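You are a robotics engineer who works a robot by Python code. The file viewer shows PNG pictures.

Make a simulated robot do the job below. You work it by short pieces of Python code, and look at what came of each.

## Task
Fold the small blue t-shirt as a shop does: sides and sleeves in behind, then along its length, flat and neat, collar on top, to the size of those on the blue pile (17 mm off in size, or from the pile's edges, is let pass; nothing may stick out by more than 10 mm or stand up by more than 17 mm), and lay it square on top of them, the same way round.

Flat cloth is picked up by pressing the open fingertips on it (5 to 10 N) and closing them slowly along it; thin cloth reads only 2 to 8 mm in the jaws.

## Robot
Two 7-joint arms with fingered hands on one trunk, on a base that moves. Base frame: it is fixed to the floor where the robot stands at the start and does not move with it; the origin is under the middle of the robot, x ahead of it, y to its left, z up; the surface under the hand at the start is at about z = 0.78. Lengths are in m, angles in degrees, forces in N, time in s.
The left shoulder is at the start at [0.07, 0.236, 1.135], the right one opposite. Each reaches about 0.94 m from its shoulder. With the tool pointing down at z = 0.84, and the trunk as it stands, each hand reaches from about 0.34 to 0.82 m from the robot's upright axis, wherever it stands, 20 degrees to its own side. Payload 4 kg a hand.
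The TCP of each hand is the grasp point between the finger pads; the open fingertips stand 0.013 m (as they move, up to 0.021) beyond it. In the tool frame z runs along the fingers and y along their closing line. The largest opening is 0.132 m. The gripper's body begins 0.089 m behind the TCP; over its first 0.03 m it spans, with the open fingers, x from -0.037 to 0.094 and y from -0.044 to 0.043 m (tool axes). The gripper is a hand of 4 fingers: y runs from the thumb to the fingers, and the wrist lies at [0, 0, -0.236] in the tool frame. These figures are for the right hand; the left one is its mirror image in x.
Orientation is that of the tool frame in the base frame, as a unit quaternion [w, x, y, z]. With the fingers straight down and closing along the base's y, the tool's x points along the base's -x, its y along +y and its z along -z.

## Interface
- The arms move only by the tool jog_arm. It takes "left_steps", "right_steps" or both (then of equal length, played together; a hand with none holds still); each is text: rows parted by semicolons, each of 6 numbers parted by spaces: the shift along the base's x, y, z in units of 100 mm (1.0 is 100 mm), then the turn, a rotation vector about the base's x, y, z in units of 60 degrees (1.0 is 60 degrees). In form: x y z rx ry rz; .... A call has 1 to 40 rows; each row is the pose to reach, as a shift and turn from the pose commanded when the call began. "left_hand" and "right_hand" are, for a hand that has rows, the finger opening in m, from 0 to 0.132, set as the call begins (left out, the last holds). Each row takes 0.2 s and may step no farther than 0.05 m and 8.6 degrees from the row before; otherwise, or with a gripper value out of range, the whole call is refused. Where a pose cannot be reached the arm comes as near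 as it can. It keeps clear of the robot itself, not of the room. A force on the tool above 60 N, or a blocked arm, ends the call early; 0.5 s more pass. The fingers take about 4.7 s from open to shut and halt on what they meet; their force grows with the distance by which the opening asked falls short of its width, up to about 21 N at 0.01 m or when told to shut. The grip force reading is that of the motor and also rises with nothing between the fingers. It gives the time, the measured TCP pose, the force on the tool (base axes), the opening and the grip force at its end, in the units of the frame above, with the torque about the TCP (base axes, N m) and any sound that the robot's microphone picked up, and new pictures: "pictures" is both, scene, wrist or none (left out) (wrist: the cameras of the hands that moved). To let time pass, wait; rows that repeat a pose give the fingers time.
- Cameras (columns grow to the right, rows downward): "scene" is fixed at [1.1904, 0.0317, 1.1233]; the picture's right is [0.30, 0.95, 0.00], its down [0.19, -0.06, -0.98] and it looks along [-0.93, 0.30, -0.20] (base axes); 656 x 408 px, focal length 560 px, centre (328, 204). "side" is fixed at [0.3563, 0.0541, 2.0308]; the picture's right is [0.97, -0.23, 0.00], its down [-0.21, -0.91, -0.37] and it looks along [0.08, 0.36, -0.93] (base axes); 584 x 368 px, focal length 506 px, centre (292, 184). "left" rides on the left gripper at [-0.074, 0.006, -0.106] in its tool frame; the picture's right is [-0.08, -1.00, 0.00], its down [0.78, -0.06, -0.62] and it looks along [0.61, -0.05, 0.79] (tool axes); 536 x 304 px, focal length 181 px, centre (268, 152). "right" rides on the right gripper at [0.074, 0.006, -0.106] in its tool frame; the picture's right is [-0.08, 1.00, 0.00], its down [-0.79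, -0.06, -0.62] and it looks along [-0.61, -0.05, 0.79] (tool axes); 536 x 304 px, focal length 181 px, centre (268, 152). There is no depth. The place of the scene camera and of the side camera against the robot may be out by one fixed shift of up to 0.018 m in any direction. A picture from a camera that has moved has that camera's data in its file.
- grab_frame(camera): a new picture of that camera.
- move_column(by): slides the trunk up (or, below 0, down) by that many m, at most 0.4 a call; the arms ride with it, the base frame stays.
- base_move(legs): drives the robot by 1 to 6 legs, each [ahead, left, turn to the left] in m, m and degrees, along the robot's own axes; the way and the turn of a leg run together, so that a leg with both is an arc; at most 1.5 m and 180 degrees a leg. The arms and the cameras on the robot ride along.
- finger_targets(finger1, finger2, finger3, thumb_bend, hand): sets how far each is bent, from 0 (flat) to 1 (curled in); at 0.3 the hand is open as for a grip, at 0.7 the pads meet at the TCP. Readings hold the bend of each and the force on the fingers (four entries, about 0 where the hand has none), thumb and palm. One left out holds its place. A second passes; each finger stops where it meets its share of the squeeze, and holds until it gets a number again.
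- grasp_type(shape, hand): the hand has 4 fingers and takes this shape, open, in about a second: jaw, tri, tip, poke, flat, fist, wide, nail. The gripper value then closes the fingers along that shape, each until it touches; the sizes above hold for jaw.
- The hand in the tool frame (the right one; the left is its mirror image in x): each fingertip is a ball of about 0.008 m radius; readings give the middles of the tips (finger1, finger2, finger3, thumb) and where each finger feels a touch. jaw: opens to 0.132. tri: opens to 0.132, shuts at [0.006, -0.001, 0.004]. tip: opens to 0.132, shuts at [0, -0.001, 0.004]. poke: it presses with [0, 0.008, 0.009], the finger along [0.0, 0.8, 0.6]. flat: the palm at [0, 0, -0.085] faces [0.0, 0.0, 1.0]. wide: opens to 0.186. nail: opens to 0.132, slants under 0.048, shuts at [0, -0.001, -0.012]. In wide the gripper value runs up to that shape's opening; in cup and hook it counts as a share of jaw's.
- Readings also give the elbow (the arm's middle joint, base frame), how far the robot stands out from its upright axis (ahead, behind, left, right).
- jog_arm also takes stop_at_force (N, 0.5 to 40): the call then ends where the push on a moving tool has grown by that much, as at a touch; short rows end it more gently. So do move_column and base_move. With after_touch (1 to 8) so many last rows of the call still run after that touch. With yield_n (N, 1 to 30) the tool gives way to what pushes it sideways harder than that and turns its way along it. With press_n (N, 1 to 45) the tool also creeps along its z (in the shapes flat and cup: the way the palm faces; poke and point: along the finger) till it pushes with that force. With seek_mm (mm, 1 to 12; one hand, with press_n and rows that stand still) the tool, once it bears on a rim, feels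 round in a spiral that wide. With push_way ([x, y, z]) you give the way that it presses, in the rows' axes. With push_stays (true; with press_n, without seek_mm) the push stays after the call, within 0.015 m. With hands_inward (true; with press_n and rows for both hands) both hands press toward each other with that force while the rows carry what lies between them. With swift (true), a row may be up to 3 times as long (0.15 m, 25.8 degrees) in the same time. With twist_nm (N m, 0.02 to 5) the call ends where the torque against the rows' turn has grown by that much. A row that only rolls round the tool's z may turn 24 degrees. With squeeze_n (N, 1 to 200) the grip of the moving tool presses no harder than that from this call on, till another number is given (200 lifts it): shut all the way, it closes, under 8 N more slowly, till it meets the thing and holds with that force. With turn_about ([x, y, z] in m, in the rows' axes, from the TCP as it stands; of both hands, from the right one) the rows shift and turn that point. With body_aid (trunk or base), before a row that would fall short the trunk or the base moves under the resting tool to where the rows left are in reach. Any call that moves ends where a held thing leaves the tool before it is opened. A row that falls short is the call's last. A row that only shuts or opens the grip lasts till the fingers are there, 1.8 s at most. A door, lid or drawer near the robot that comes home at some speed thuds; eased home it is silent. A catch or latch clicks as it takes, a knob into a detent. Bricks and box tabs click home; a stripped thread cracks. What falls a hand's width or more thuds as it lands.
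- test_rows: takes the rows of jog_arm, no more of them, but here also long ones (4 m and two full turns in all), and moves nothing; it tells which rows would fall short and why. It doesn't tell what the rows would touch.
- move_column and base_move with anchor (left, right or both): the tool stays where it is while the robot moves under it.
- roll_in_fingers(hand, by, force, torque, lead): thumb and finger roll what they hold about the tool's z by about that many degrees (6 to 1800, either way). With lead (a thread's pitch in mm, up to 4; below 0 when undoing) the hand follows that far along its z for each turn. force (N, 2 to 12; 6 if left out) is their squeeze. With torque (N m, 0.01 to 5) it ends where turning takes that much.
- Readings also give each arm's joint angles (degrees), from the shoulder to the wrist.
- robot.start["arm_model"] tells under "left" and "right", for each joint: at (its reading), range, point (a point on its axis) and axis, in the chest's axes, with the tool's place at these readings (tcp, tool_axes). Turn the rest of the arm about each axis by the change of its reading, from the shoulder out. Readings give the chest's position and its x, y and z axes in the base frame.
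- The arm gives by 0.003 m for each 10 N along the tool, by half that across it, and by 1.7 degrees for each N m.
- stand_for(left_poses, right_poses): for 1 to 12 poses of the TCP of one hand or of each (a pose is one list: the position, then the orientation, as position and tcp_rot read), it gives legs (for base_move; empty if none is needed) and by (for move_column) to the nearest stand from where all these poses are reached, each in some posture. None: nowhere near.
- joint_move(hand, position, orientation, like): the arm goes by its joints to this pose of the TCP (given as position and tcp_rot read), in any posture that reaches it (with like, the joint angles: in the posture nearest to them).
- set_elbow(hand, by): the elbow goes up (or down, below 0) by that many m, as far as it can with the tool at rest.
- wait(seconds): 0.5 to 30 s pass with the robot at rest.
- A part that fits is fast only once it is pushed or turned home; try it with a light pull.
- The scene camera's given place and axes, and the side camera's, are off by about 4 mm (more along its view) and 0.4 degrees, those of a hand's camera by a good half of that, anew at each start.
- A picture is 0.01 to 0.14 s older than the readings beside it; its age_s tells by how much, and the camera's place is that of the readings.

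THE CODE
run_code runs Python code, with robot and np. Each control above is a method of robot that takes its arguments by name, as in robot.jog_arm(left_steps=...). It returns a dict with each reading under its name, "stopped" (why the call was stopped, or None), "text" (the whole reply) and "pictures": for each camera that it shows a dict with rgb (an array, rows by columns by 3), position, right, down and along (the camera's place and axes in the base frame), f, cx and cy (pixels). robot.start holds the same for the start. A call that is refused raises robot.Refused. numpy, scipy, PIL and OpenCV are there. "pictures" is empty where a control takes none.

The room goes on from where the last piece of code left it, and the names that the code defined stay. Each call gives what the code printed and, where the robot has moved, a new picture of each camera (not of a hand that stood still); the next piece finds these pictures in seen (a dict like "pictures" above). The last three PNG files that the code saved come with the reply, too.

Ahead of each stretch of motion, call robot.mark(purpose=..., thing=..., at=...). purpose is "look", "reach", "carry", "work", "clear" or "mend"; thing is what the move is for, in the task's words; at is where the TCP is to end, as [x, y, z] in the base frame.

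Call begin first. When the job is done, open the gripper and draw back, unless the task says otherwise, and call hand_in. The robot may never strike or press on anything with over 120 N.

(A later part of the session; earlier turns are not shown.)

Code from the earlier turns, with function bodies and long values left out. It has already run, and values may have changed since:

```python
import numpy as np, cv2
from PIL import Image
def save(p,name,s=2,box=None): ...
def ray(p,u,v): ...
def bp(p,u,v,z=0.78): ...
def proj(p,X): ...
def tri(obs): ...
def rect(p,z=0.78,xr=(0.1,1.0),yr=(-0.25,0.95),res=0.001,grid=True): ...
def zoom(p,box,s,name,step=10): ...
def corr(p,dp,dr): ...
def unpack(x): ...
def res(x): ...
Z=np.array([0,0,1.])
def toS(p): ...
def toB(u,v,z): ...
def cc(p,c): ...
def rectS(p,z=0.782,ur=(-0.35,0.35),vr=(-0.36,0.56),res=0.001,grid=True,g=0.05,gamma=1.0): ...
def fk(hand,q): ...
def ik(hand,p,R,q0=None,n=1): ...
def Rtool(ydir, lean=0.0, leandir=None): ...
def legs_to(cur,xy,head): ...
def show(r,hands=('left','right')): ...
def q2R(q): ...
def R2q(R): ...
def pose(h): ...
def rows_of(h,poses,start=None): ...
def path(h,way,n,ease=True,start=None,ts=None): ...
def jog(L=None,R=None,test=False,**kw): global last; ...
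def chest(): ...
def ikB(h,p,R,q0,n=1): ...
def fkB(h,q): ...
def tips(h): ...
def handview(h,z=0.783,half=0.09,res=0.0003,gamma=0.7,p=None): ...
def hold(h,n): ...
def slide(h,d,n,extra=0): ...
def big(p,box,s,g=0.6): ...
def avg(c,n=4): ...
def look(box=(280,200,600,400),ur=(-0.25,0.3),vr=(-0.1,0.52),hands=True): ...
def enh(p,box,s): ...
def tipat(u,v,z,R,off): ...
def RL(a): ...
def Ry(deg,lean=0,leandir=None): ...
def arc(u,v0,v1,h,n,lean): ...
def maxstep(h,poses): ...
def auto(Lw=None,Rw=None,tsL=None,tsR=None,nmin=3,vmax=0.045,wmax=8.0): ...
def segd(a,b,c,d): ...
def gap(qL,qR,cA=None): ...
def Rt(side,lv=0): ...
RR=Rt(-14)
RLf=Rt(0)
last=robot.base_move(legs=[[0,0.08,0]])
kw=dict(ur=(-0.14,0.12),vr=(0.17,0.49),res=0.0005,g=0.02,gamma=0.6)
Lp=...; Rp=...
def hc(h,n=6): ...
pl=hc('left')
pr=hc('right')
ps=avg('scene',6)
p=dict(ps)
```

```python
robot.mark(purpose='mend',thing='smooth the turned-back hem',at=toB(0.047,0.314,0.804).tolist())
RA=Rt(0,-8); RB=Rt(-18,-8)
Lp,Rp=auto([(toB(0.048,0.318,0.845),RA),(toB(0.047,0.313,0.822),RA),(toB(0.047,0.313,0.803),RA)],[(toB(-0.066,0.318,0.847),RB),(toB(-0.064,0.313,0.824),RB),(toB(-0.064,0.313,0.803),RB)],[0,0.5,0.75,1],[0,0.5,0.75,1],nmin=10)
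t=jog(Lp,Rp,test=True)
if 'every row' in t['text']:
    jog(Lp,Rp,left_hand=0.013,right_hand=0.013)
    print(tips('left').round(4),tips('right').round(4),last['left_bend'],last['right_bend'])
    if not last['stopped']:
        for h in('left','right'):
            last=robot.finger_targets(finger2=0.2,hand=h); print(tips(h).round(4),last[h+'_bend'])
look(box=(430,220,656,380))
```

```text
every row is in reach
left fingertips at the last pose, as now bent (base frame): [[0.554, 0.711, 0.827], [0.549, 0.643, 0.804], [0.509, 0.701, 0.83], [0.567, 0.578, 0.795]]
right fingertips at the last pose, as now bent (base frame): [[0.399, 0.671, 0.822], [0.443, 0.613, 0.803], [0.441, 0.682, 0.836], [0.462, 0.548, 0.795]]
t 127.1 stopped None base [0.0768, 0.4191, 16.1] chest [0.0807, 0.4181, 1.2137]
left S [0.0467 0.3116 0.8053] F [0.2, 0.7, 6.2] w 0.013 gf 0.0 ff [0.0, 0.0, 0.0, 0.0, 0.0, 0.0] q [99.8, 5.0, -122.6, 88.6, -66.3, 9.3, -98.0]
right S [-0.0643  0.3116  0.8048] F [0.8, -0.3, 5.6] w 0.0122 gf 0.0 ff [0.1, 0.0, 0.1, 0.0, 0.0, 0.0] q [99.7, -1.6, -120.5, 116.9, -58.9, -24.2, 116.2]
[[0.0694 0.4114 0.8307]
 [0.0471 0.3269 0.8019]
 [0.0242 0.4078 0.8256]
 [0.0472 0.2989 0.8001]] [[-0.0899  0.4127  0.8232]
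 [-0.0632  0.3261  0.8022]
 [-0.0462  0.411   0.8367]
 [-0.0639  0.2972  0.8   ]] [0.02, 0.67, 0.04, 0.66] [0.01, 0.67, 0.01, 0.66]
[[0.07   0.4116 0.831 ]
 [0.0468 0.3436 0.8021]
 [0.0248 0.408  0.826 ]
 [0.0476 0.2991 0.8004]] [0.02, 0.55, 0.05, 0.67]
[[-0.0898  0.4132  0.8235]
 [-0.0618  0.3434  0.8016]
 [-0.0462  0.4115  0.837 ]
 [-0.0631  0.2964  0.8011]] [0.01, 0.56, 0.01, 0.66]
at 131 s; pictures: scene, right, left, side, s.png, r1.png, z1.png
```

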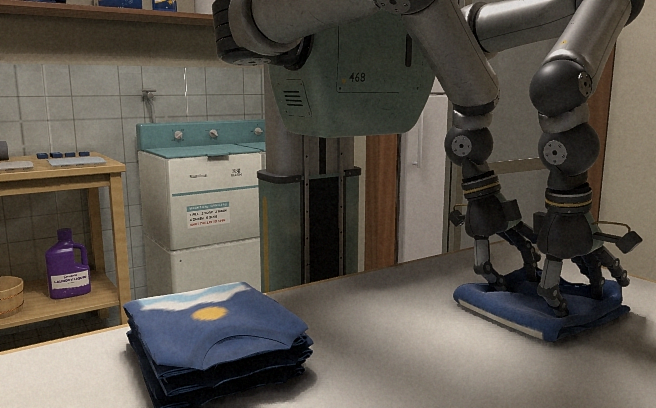

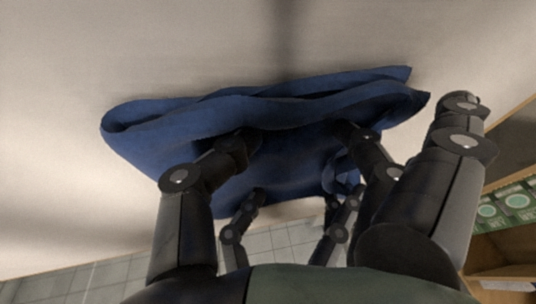

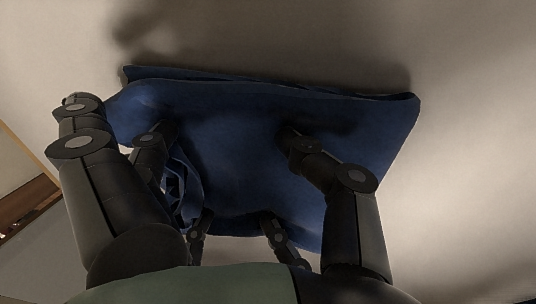

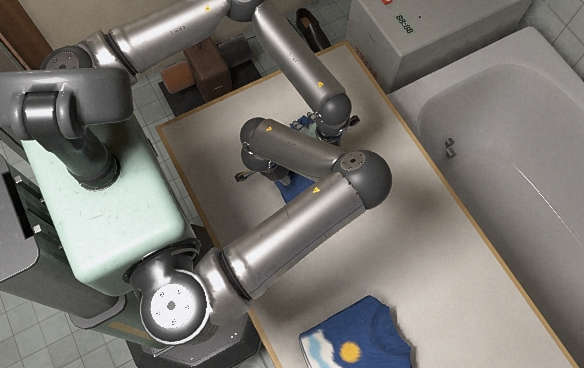

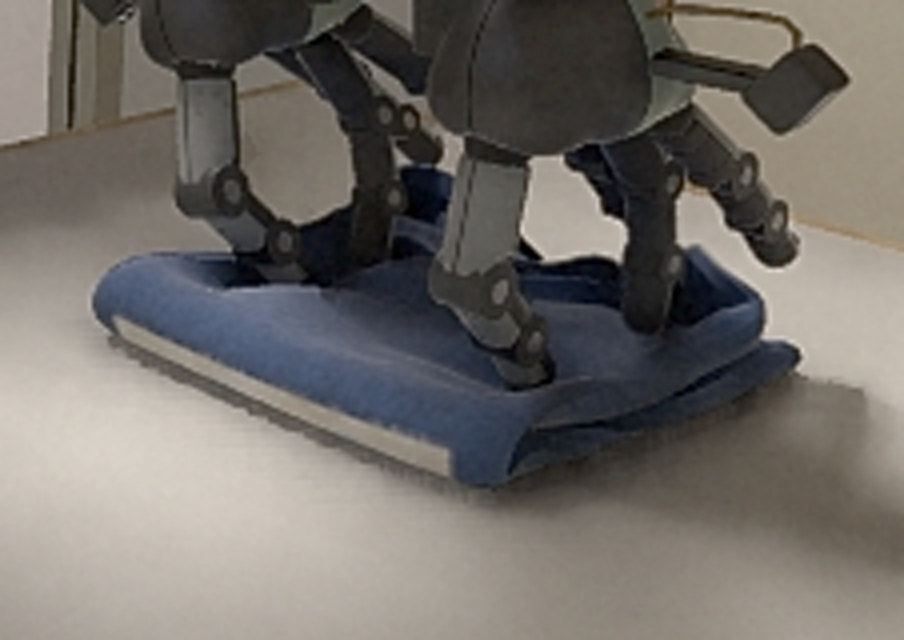

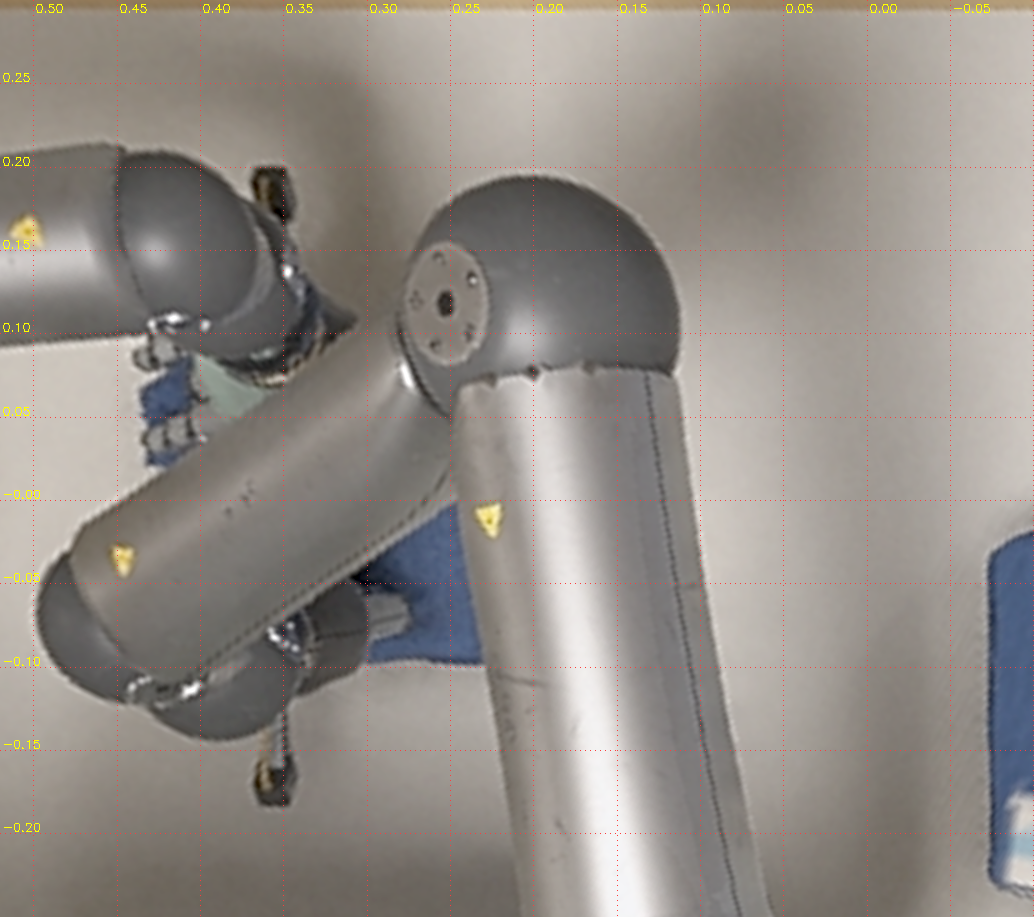

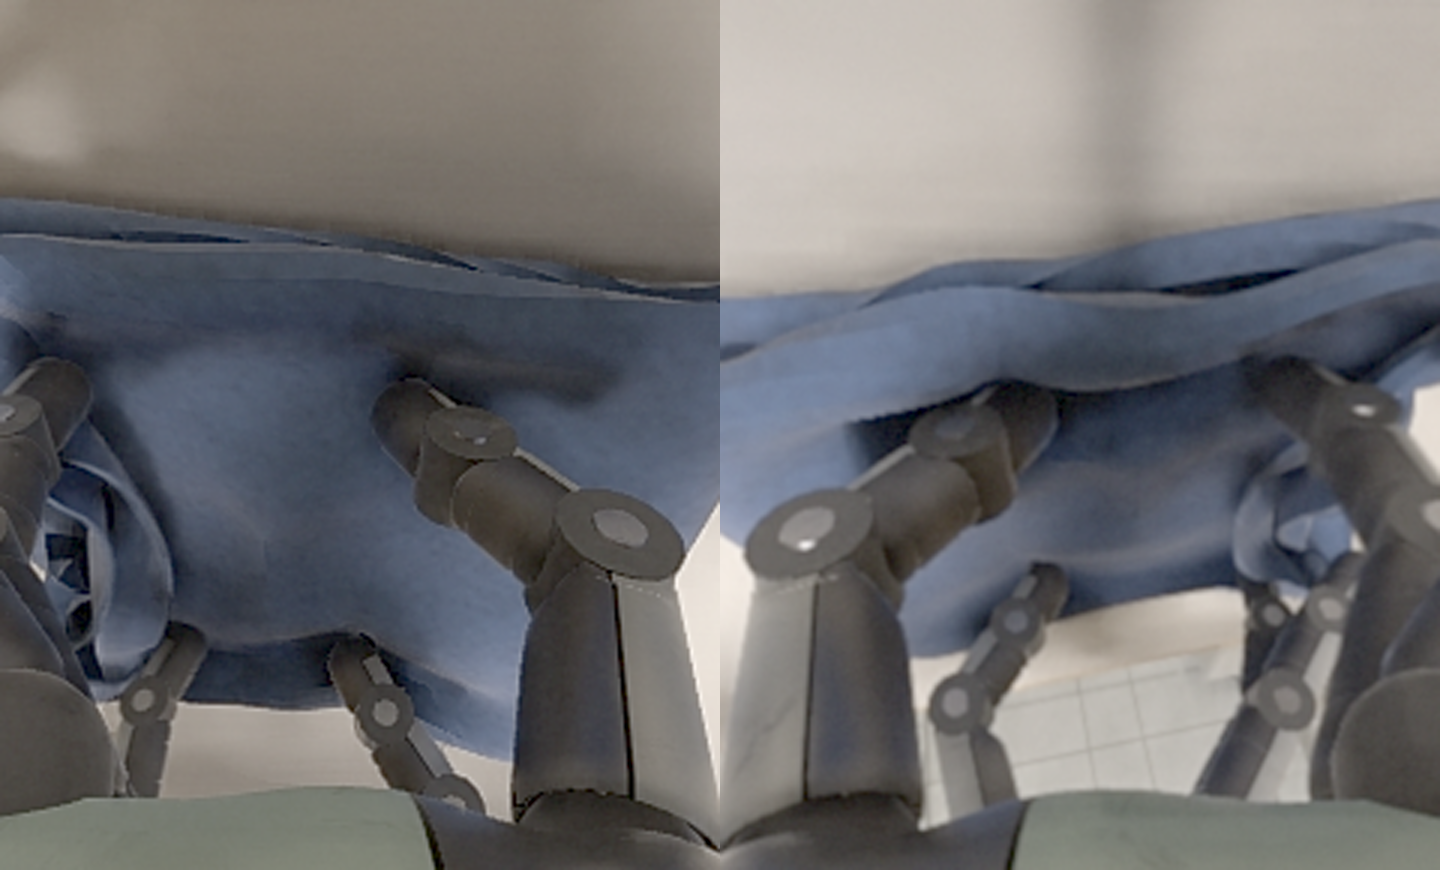

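```python
last=robot.wait(seconds=0.5); show(last)
print(tips('left').round(4),tips('right').round(4),last['left_bend'],last['right_bend'])
Image.fromarray(big(avg('scene'),(430,220,656,380),5,0.6)).save('s.png')
Image.fromarray(np.vstack([big(avg('left'),(60,40,440,250),3,0.5),big(avg('right'),(80,40,460,250),3,0.5)])).save('z1.png')
```

```text
t 133.6 stopped None base [0.0768, 0.4191, 16.1] chest [0.0806, 0.4183, 1.2135]
left S [0.0471 0.3119 0.8054] F [-0.5, 0.4, 5.7] w 0.1048 gf 0.0 ff [0.1, 0.0, 0.1, 0.0, 0.1, 0.1] q [99.8, 5.0, -122.6, 88.5, -66.3, 9.4, -98.1]
right S [-0.0643  0.3123  0.8049] F [0.5, 0.6, 5.7] w 0.1064 gf 0.1 ff [0.0, 0.1, 0.0, 0.0, 0.1, 0.0] q [99.8, -1.7, -120.4, 116.9, -58.9, -24.1, 116.3]
[[0.0701 0.4117 0.8306]
 [0.0469 0.3955 0.8155]
 [0.0248 0.4082 0.8256]
 [0.0476 0.2992 0.8003]] [[-0.0899  0.4134  0.8233]
 [-0.0634  0.3908  0.8138]
 [-0.0462  0.4118  0.8368]
 [-0.0632  0.2966  0.8009]] [0.02, 0.21, 0.05, 0.66] [0.01, 0.24, 0.01, 0.66]
at 134 s; pictures: scene, side, s.png, z1.png
```

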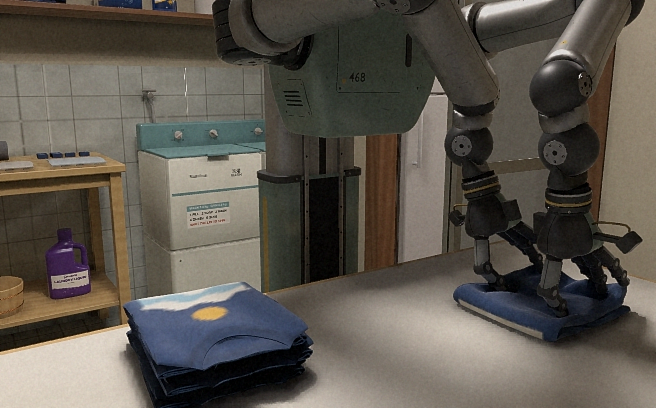

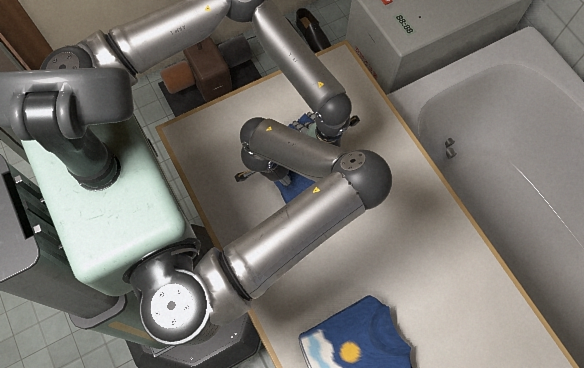

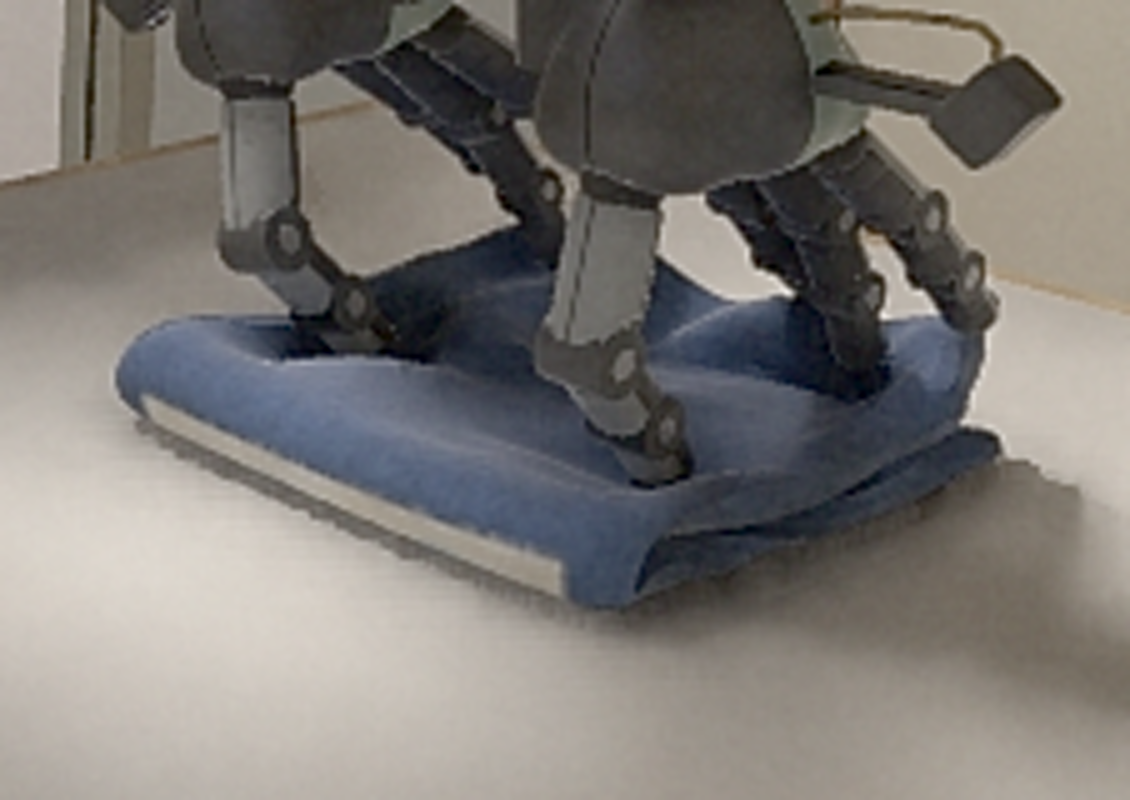

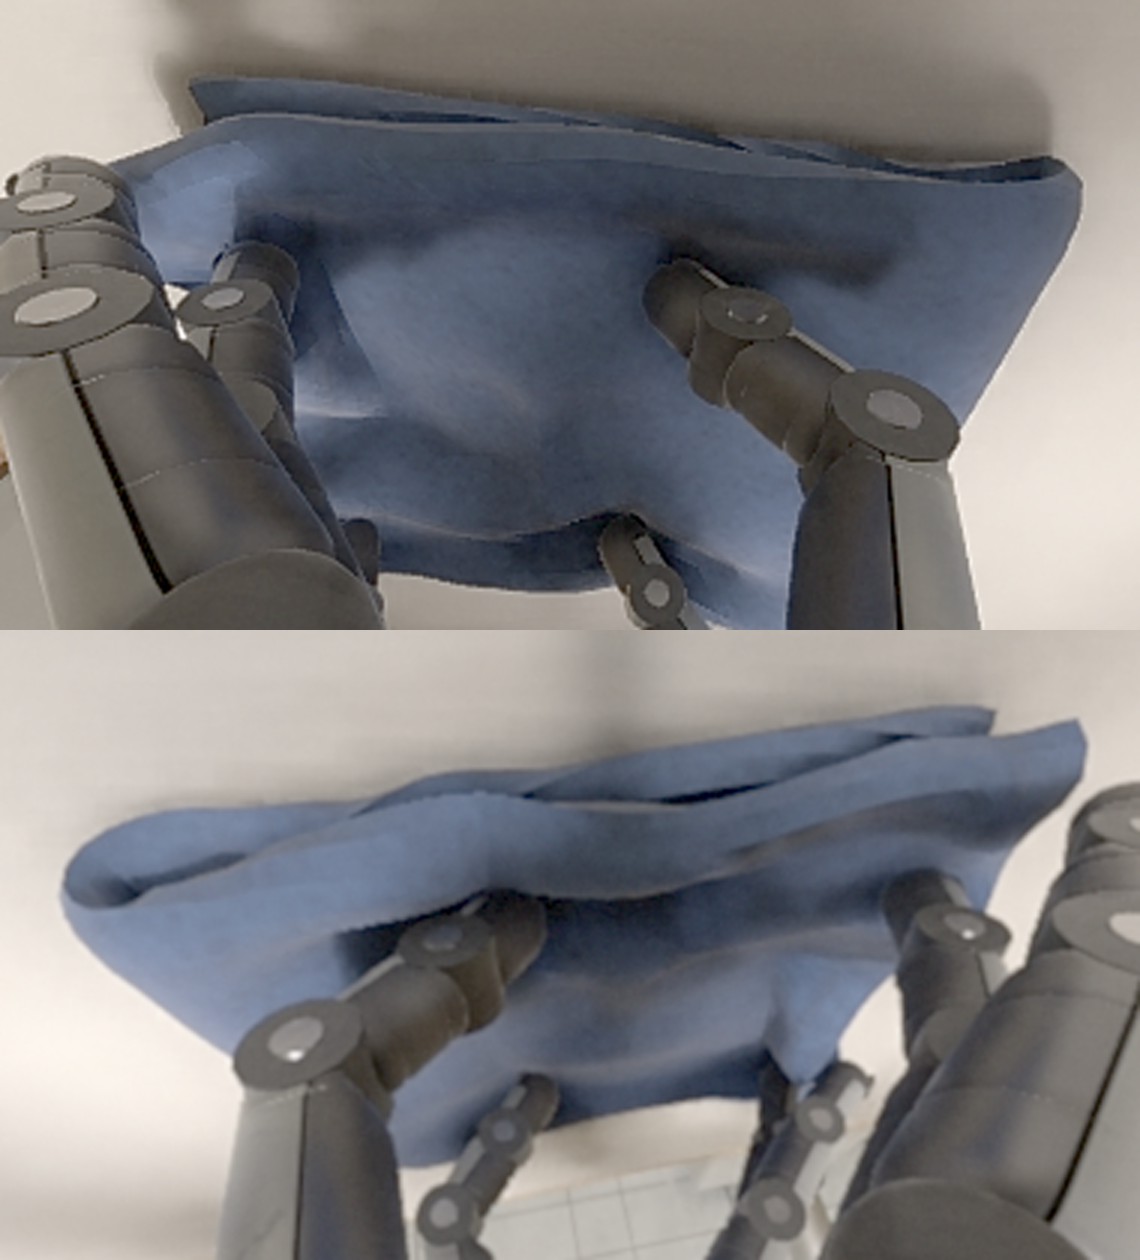

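```python
oL=last['left_fingertips'][1]; oR=last['right_fingertips'][1]; print(oL,oR)
RA2=Rt(0,9); RB2=Rt(-18,9)
Lp,Rp=auto([tipat(0.047,0.400,0.822,Rt(0,-3),oL),tipat(0.047,0.407,0.808,Rt(0,5),oL),tipat(0.047,0.408,0.7965,RA2,oL)],
           [tipat(-0.063,0.397,0.821,Rt(-18,-3),oR),tipat(-0.063,0.405,0.808,Rt(-18,5),oR),tipat(-0.063,0.406,0.7965,RB2,oR)],[0,0.35,0.7,1],[0,0.35,0.7,1],nmin=8)
t=jog(Lp,Rp,test=True)
if 'every row' in t['text']:
    jog(Lp,Rp); print(tips('left').round(4),tips('right').round(4))
    pL,pR=pose('left'),pose('right')
    jog(path('left',[(pL[0]+Z*0.05,Rt(0,2))],4),path('right',[(pR[0]+Z*0.05,Rt(-18,2))],4))
Image.fromarray(big(avg('scene'),(430,220,656,380),5,0.6)).save('s.png')
Image.fromarray(np.vstack([big(avg('left'),(100,30,440,240),3,0.5),big(avg('right'),(80,30,420,240),3,0.5)])).save('z1.png')
```

```text
[0.0005, 0.0842, 0.0011] [-0.0003, 0.079, 0.0022]
every row is in reach
left fingertips at the last pose, as now bent (base frame): [[0.549, 0.729, 0.806], [0.532, 0.704, 0.796], [0.506, 0.712, 0.803], [0.558, 0.61, 0.808]]
right fingertips at the last pose, as now bent (base frame): [[0.394, 0.688, 0.798], [0.426, 0.673, 0.795], [0.436, 0.702, 0.812], [0.452, 0.581, 0.809]]
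t 134.7 stopped stopped in row 4 (left hand): the held thing left the tool; the commanded pose is now the measured one base [0.0768, 0.4191, 16.1] chest [0.0808, 0.4195, 1.2134]
left S [0.0471 0.3167 0.8169] F [0.1, 0.0, 0.0] w 0.108 gf 0.1 ff [0.1, 0.0, 0.1, 0.0, 0.1, 0.0] q [100.9, 10.1, -121.1, 92.6, -63.9, 8.9, -98.9]
right S [-0.0642  0.3192  0.8172] F [0.1, 0.2, 0.3] w 0.1099 gf 0.0 ff [0.1, 0.0, 0.0, 0.0, 0.1, 0.0] q [101.6, -6.3, -118.2, 113.9, -64.5, -18.0, 118.7]
[[0.0701 0.418  0.8348]
 [0.0469 0.4008 0.8209]
 [0.0248 0.4142 0.8301]
 [0.0473 0.2988 0.8112]] [[-0.0897  0.4216  0.8265]
 [-0.0646  0.4037  0.8214]
 [-0.0461  0.4211  0.84  ]
 [-0.0623  0.2999  0.8128]]
t 136.0 stopped None base [0.0768, 0.4191, 16.1] chest [0.081, 0.419, 1.2134]
left S [0.0474 0.3161 0.867 ] F [0.0, 0.2, -0.2] w 0.1083 gf 0.0 ff [0.1, 0.0, 0.0, 0.1, 0.0, 0.0] q [105.3, 16.4, -117.2, 98.3, -63.8, 11.4, -99.2]
right S [-0.0641  0.319   0.867 ] F [0.2, 0.0, 0.5] w 0.1099 gf 0.2 ff [0.0, 0.0, 0.0, 0.0, 0.1, 0.1] q [107.1, -8.1, -112.3, 114.3, -71.6, -9.1, 120.7]
at 136 s; pictures: scene, right, left, side, s.png, z1.png
```

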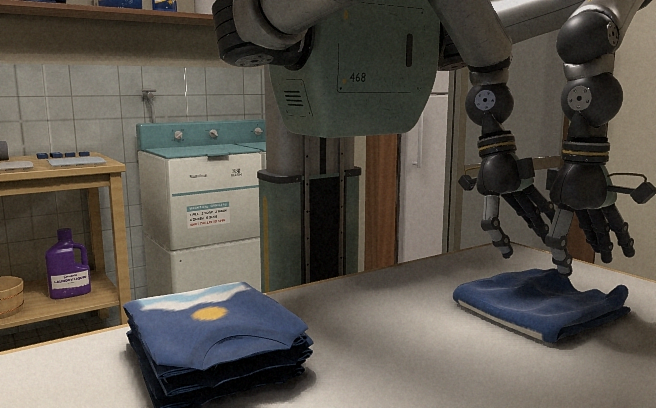

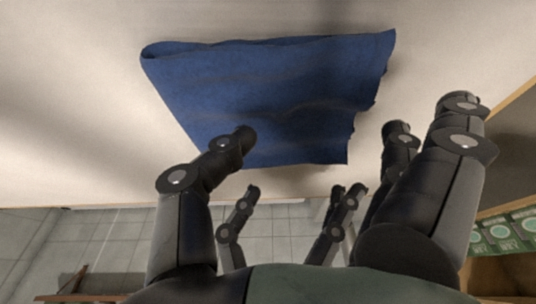

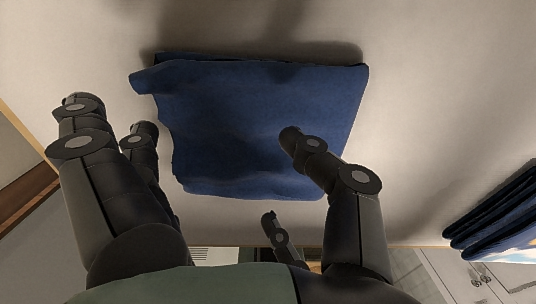

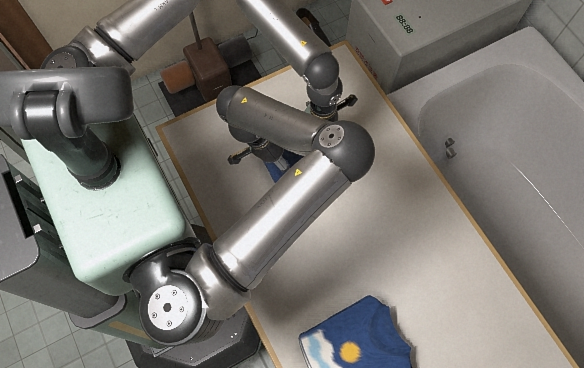

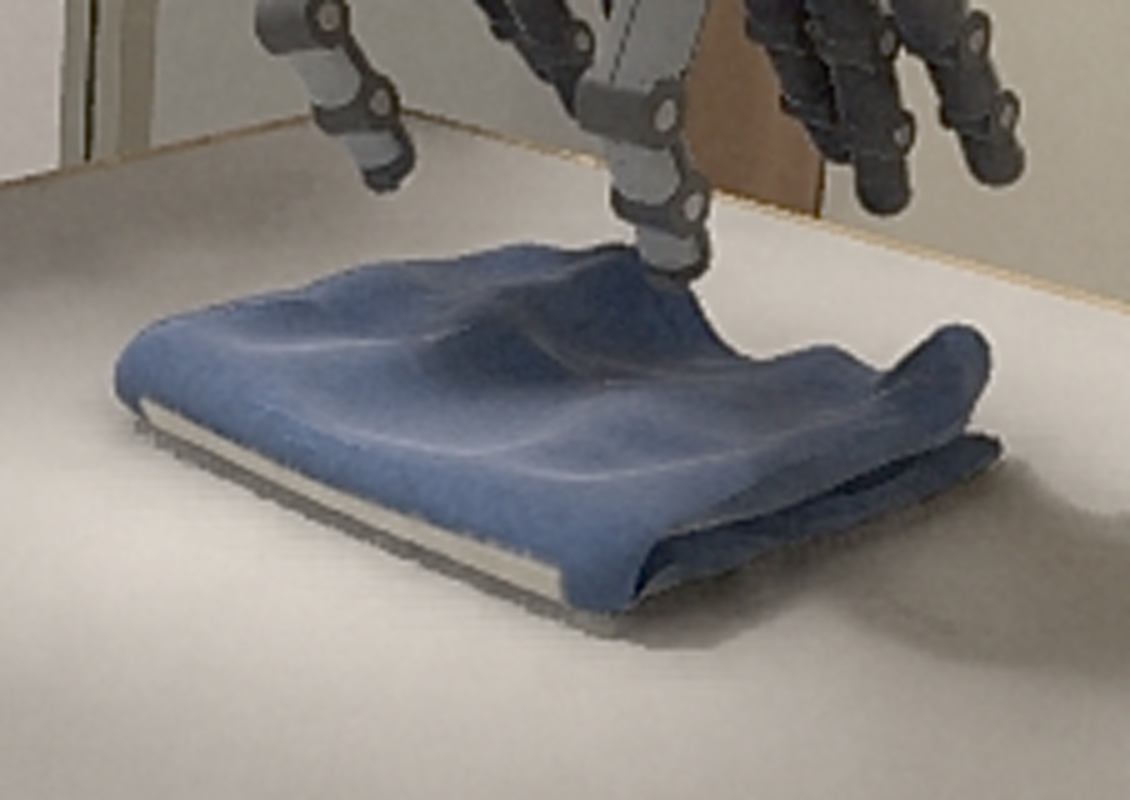

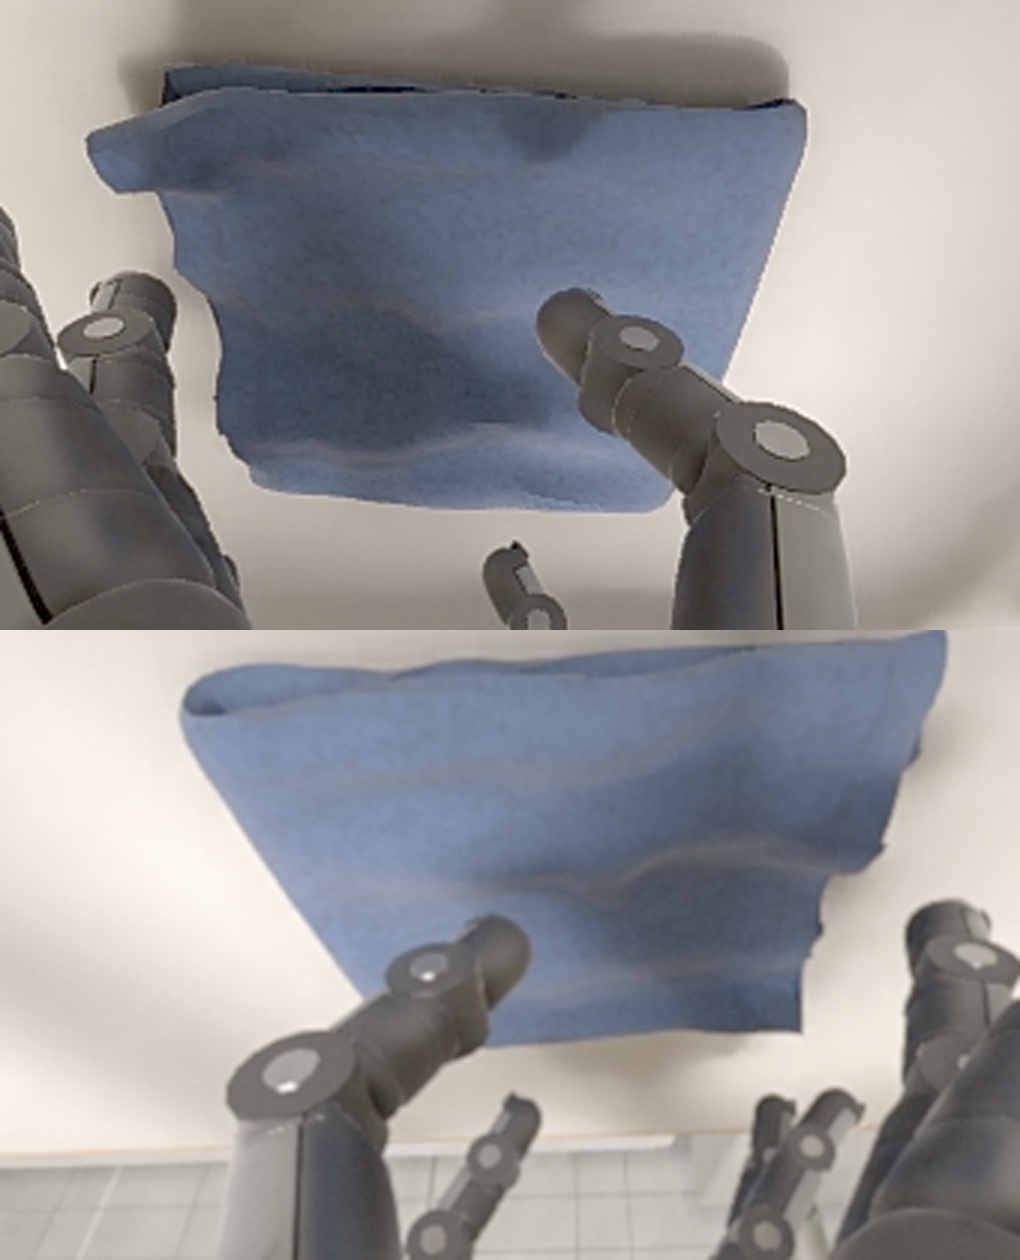

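```python
robot.mark(purpose='mend',thing='pat the hem flat',at=toB(0.066,0.33,0.81).tolist())
oL=last['left_fingertips'][1]; oR=last['right_fingertips'][1]
RA2=Rt(0,14); RB2=Rt(-18,14)
Lp,Rp=auto([tipat(0.067,0.408,0.845,Rt(0,12),oL),tipat(0.067,0.410,0.815,RA2,oL),tipat(0.067,0.410,0.7945,RA2,oL)],
           [tipat(-0.040,0.403,0.848,Rt(-18,12),oR),tipat(-0.040,0.405,0.818,RB2,oR),tipat(-0.040,0.405,0.7975,RB2,oR)],[0,0.35,0.68,1],[0,0.35,0.68,1],nmin=10)
t=jog(Lp,Rp,test=True)
if 'every row' in t['text']:
    jog(Lp,Rp); print(tips('left').round(4),tips('right').round(4))
Image.fromarray(big(avg('scene'),(430,220,656,380),5,0.6)).save('s.png')
Image.fromarray(np.vstack([big(avg('left'),(60,30,440,240),3,0.5),big(avg('right'),(80,30,460,240),3,0.5)])).save('z1.png')
```

```text
every row is in reach
left fingertips at the last pose, as now bent (base frame): [[0.568, 0.736, 0.803], [0.551, 0.71, 0.795], [0.525, 0.719, 0.8], [0.578, 0.614, 0.817]]
right fingertips at the last pose, as now bent (base frame): [[0.42, 0.687, 0.798], [0.449, 0.676, 0.798], [0.461, 0.702, 0.812], [0.479, 0.578, 0.819]]
t 138.4 stopped None base [0.0768, 0.4191, 16.1] chest [0.0807, 0.4195, 1.2129]
left S [0.0675 0.329  0.8164] F [0.0, -0.3, 1.1] w 0.1083 gf 0.0 ff [0.1, 0.0, 0.0, 0.0, 0.0, 0.0] q [97.6, 26.0, -118.2, 96.0, -51.4, 8.9, -109.4]
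right S [-0.0401  0.3228  0.8179] F [-0.3, 0.3, 1.4] w 0.1099 gf 0.0 ff [0.0, 0.1, 0.0, 0.0, 0.0, 0.0] q [104.1, -20.5, -121.2, 97.1, -72.7, -1.6, 113.5]
[[0.09   0.4312 0.803 ]
 [0.067  0.4105 0.7949]
 [0.0449 0.4258 0.7995]
 [0.0678 0.3103 0.8164]] [[-0.0659  0.4235  0.7975]
 [-0.0403  0.4053  0.7974]
 [-0.0222  0.427   0.8105]
 [-0.039   0.3033  0.8175]]
at 139 s; pictures: scene, right, left, side, s.png, z1.png
```

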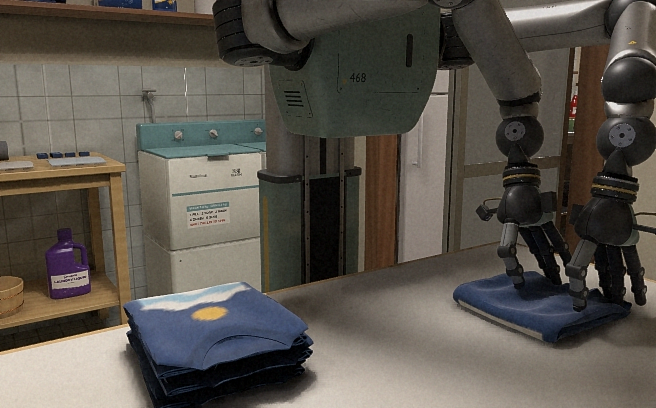

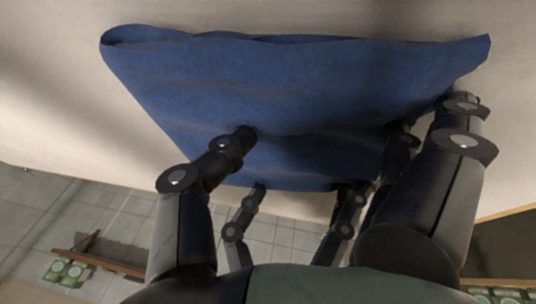

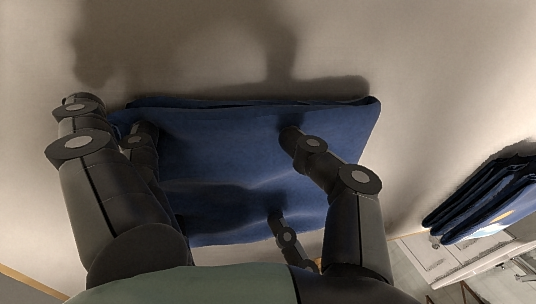

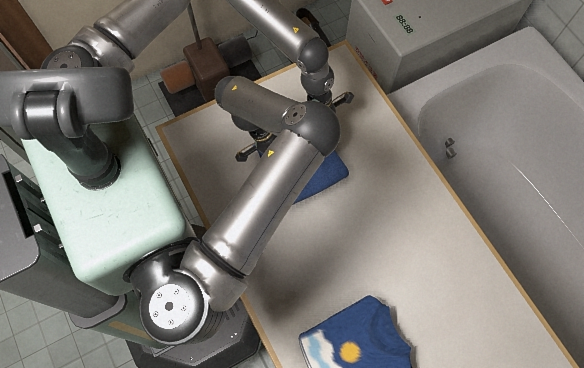

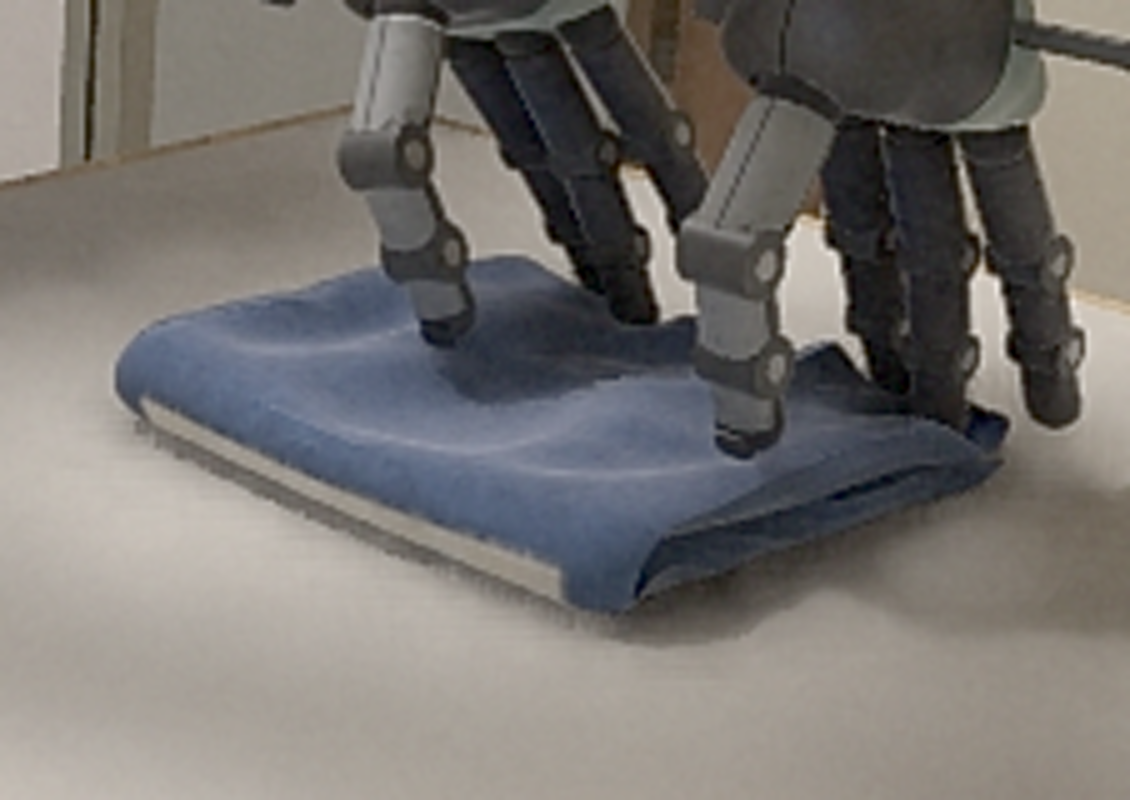

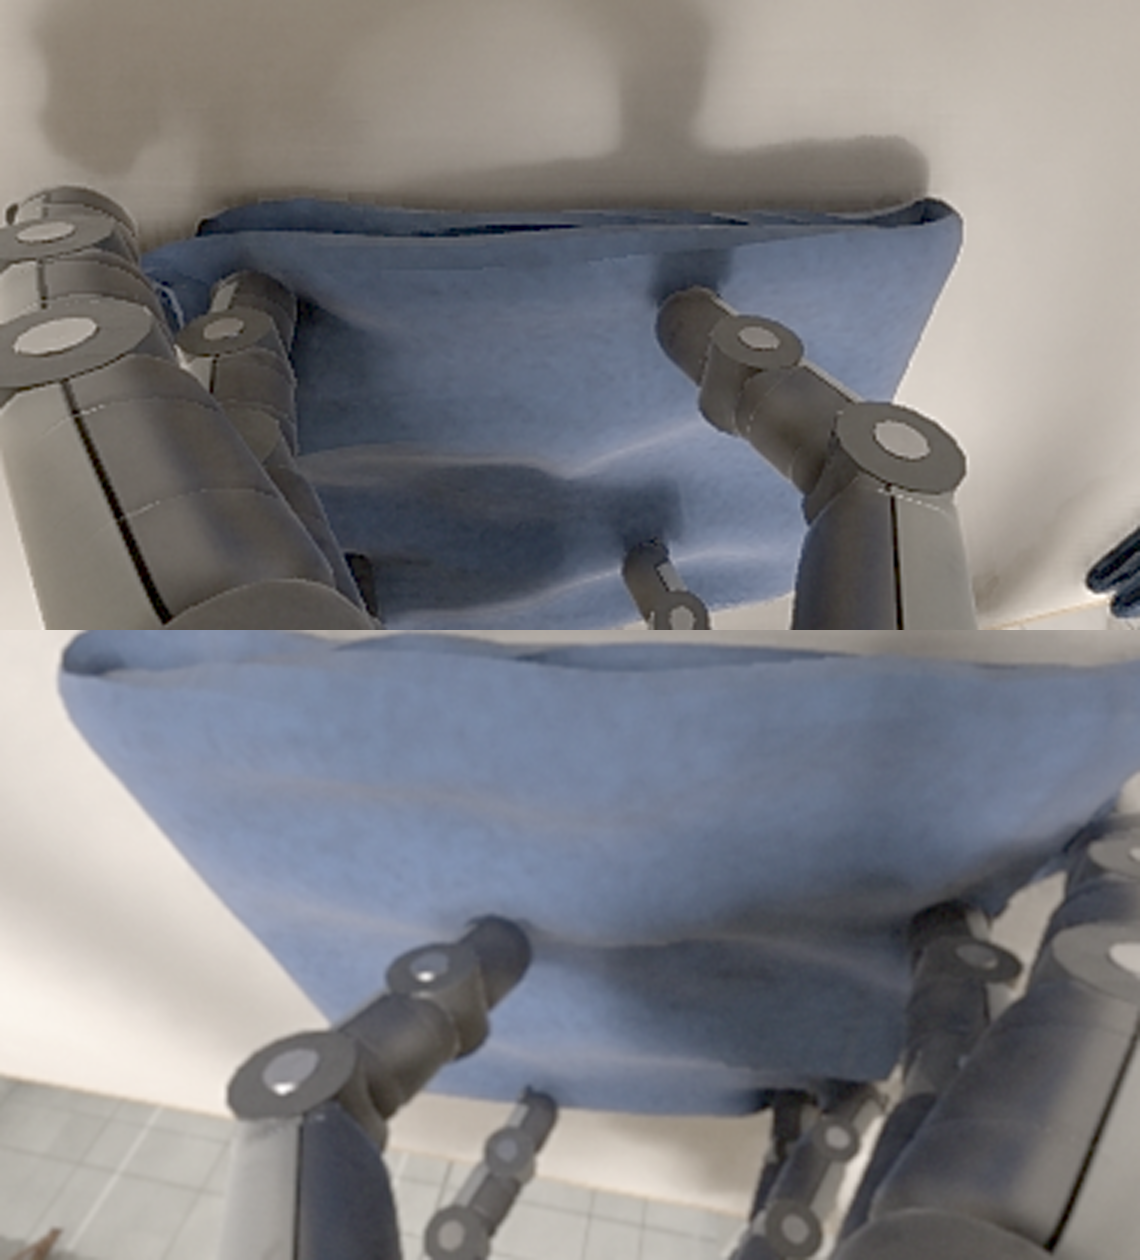

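```python
import inspect
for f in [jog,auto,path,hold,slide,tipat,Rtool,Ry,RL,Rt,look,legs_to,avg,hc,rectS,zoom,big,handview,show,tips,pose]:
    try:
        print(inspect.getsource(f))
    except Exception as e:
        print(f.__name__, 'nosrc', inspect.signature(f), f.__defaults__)
show(last)
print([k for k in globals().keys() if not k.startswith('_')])
```

```text
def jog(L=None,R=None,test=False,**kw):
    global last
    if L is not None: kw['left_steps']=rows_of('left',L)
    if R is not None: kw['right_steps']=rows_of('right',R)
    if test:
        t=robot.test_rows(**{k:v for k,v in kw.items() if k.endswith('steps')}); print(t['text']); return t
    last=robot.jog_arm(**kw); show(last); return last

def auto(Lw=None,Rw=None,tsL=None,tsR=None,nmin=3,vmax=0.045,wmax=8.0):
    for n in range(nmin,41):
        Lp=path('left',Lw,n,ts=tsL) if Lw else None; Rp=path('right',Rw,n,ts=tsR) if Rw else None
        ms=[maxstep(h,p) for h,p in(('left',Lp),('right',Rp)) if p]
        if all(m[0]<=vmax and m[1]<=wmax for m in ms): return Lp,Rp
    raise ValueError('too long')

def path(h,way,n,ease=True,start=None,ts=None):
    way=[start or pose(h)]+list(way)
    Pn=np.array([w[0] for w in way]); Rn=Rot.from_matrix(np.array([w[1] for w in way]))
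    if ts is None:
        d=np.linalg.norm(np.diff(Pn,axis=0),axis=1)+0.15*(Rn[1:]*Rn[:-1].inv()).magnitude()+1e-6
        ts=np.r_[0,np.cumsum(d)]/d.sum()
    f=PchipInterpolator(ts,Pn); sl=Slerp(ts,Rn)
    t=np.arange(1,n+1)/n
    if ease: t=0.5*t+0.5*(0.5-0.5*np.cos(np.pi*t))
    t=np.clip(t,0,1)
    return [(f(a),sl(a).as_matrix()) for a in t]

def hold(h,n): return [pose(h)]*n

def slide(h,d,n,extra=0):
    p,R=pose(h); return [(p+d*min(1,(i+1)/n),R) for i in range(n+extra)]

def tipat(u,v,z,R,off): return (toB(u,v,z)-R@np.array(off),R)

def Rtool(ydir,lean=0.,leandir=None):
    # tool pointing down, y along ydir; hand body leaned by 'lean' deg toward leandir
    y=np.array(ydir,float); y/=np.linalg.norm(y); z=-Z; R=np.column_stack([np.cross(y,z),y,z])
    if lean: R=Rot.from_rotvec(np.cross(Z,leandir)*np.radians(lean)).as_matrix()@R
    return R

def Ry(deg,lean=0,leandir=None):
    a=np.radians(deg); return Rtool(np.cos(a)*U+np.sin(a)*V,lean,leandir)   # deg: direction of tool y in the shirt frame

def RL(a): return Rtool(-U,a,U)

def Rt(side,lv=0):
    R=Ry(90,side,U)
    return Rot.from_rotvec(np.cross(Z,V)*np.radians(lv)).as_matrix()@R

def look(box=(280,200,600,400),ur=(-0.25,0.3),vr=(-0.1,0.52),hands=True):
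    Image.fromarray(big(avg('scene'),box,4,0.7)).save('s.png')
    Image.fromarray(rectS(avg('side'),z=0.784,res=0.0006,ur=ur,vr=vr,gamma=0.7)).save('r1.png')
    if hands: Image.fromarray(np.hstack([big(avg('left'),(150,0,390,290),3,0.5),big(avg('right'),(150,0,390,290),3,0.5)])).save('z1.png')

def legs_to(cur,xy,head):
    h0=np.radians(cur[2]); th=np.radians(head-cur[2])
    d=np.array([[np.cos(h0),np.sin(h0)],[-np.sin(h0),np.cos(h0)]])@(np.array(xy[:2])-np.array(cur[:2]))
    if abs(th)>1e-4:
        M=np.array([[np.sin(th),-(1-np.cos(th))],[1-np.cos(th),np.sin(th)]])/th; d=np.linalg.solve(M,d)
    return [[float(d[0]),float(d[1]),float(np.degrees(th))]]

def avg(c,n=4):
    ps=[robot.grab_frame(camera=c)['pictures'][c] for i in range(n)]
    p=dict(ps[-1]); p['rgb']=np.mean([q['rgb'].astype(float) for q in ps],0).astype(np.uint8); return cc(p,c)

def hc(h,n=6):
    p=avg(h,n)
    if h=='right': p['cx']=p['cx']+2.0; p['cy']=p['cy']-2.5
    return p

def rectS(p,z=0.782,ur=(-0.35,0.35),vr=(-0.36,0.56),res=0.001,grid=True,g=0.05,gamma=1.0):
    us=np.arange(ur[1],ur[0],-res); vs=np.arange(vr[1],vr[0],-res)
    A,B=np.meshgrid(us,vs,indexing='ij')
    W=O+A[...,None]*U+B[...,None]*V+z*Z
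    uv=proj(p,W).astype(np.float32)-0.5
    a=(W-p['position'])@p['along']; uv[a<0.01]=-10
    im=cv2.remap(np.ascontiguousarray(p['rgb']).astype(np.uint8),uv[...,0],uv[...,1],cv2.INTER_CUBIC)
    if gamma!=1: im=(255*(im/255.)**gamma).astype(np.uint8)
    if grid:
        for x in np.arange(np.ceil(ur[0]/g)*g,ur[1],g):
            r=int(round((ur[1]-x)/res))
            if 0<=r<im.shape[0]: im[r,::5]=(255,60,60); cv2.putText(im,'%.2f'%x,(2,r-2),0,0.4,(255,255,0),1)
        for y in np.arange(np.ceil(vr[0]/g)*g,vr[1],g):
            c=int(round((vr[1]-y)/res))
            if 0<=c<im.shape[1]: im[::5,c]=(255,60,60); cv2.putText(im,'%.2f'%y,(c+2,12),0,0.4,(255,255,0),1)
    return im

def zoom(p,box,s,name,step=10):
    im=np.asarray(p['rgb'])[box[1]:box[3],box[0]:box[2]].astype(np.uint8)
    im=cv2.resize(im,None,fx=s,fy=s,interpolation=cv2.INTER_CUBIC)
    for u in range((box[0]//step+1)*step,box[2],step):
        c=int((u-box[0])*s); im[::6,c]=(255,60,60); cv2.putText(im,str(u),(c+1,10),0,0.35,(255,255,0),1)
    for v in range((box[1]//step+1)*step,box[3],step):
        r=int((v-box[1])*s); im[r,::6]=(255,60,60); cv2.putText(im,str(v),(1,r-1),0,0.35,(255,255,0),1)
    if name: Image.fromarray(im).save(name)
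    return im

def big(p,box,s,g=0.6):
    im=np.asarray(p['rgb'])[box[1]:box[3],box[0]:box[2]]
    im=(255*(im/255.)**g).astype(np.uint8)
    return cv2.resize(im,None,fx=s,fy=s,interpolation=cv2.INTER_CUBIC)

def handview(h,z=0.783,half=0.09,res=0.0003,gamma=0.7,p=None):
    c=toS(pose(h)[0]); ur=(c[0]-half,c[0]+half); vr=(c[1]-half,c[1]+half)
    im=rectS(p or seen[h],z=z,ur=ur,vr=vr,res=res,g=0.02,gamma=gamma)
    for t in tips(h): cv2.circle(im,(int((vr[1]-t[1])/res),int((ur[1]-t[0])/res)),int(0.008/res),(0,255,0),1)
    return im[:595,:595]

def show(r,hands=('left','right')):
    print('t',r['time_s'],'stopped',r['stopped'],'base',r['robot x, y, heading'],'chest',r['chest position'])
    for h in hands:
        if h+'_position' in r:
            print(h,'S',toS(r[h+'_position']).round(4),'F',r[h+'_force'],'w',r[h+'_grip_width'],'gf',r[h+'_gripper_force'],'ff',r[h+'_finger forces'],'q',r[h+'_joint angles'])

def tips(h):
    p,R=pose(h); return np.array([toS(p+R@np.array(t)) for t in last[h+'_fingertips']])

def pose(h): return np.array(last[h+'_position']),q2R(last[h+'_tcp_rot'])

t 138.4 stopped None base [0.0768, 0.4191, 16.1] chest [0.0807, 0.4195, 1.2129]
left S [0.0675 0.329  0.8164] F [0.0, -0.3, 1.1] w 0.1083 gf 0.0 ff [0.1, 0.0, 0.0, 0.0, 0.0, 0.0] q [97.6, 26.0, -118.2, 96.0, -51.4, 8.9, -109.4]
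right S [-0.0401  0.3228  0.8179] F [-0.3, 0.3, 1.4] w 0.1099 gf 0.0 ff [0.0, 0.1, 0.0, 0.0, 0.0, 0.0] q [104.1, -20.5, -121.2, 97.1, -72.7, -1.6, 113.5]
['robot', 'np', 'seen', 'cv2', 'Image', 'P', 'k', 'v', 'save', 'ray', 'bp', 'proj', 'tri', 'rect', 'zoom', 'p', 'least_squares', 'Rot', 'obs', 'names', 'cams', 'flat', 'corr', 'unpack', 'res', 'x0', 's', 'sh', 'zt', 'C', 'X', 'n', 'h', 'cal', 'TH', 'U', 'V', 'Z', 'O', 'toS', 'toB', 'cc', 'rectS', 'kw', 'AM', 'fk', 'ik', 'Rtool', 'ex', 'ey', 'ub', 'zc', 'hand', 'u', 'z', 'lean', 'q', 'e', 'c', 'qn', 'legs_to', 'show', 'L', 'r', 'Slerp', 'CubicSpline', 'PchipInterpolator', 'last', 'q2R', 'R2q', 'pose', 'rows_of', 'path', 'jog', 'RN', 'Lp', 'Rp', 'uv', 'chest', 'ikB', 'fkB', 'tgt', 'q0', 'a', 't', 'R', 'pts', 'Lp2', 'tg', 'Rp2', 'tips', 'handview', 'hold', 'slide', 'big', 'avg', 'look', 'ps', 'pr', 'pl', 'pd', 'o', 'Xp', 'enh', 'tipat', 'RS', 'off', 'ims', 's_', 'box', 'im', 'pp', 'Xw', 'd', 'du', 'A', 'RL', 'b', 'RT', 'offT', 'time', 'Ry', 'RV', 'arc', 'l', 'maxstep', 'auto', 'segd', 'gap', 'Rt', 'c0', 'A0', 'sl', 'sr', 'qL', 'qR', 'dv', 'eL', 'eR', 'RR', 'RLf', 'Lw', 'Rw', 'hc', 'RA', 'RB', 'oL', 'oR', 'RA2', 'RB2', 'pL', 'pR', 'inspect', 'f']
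at 139 s; pictures: none, as the robot has not moved
```

```python
look(ur=(-0.2,0.2),vr=(0.1,0.55))
print(tips('left').round(4)); print(tips('right').round(4))
```

```text
[[0.09   0.4312 0.803 ]
 [0.067  0.4105 0.7949]
 [0.0449 0.4258 0.7995]
 [0.0678 0.3103 0.8164]]
[[-0.0659  0.4235  0.7975]
 [-0.0403  0.4053  0.7974]
 [-0.0222  0.427   0.8105]
 [-0.039   0.3033  0.8175]]
at 139 s; pictures: s.png, r1.png, z1.png
```

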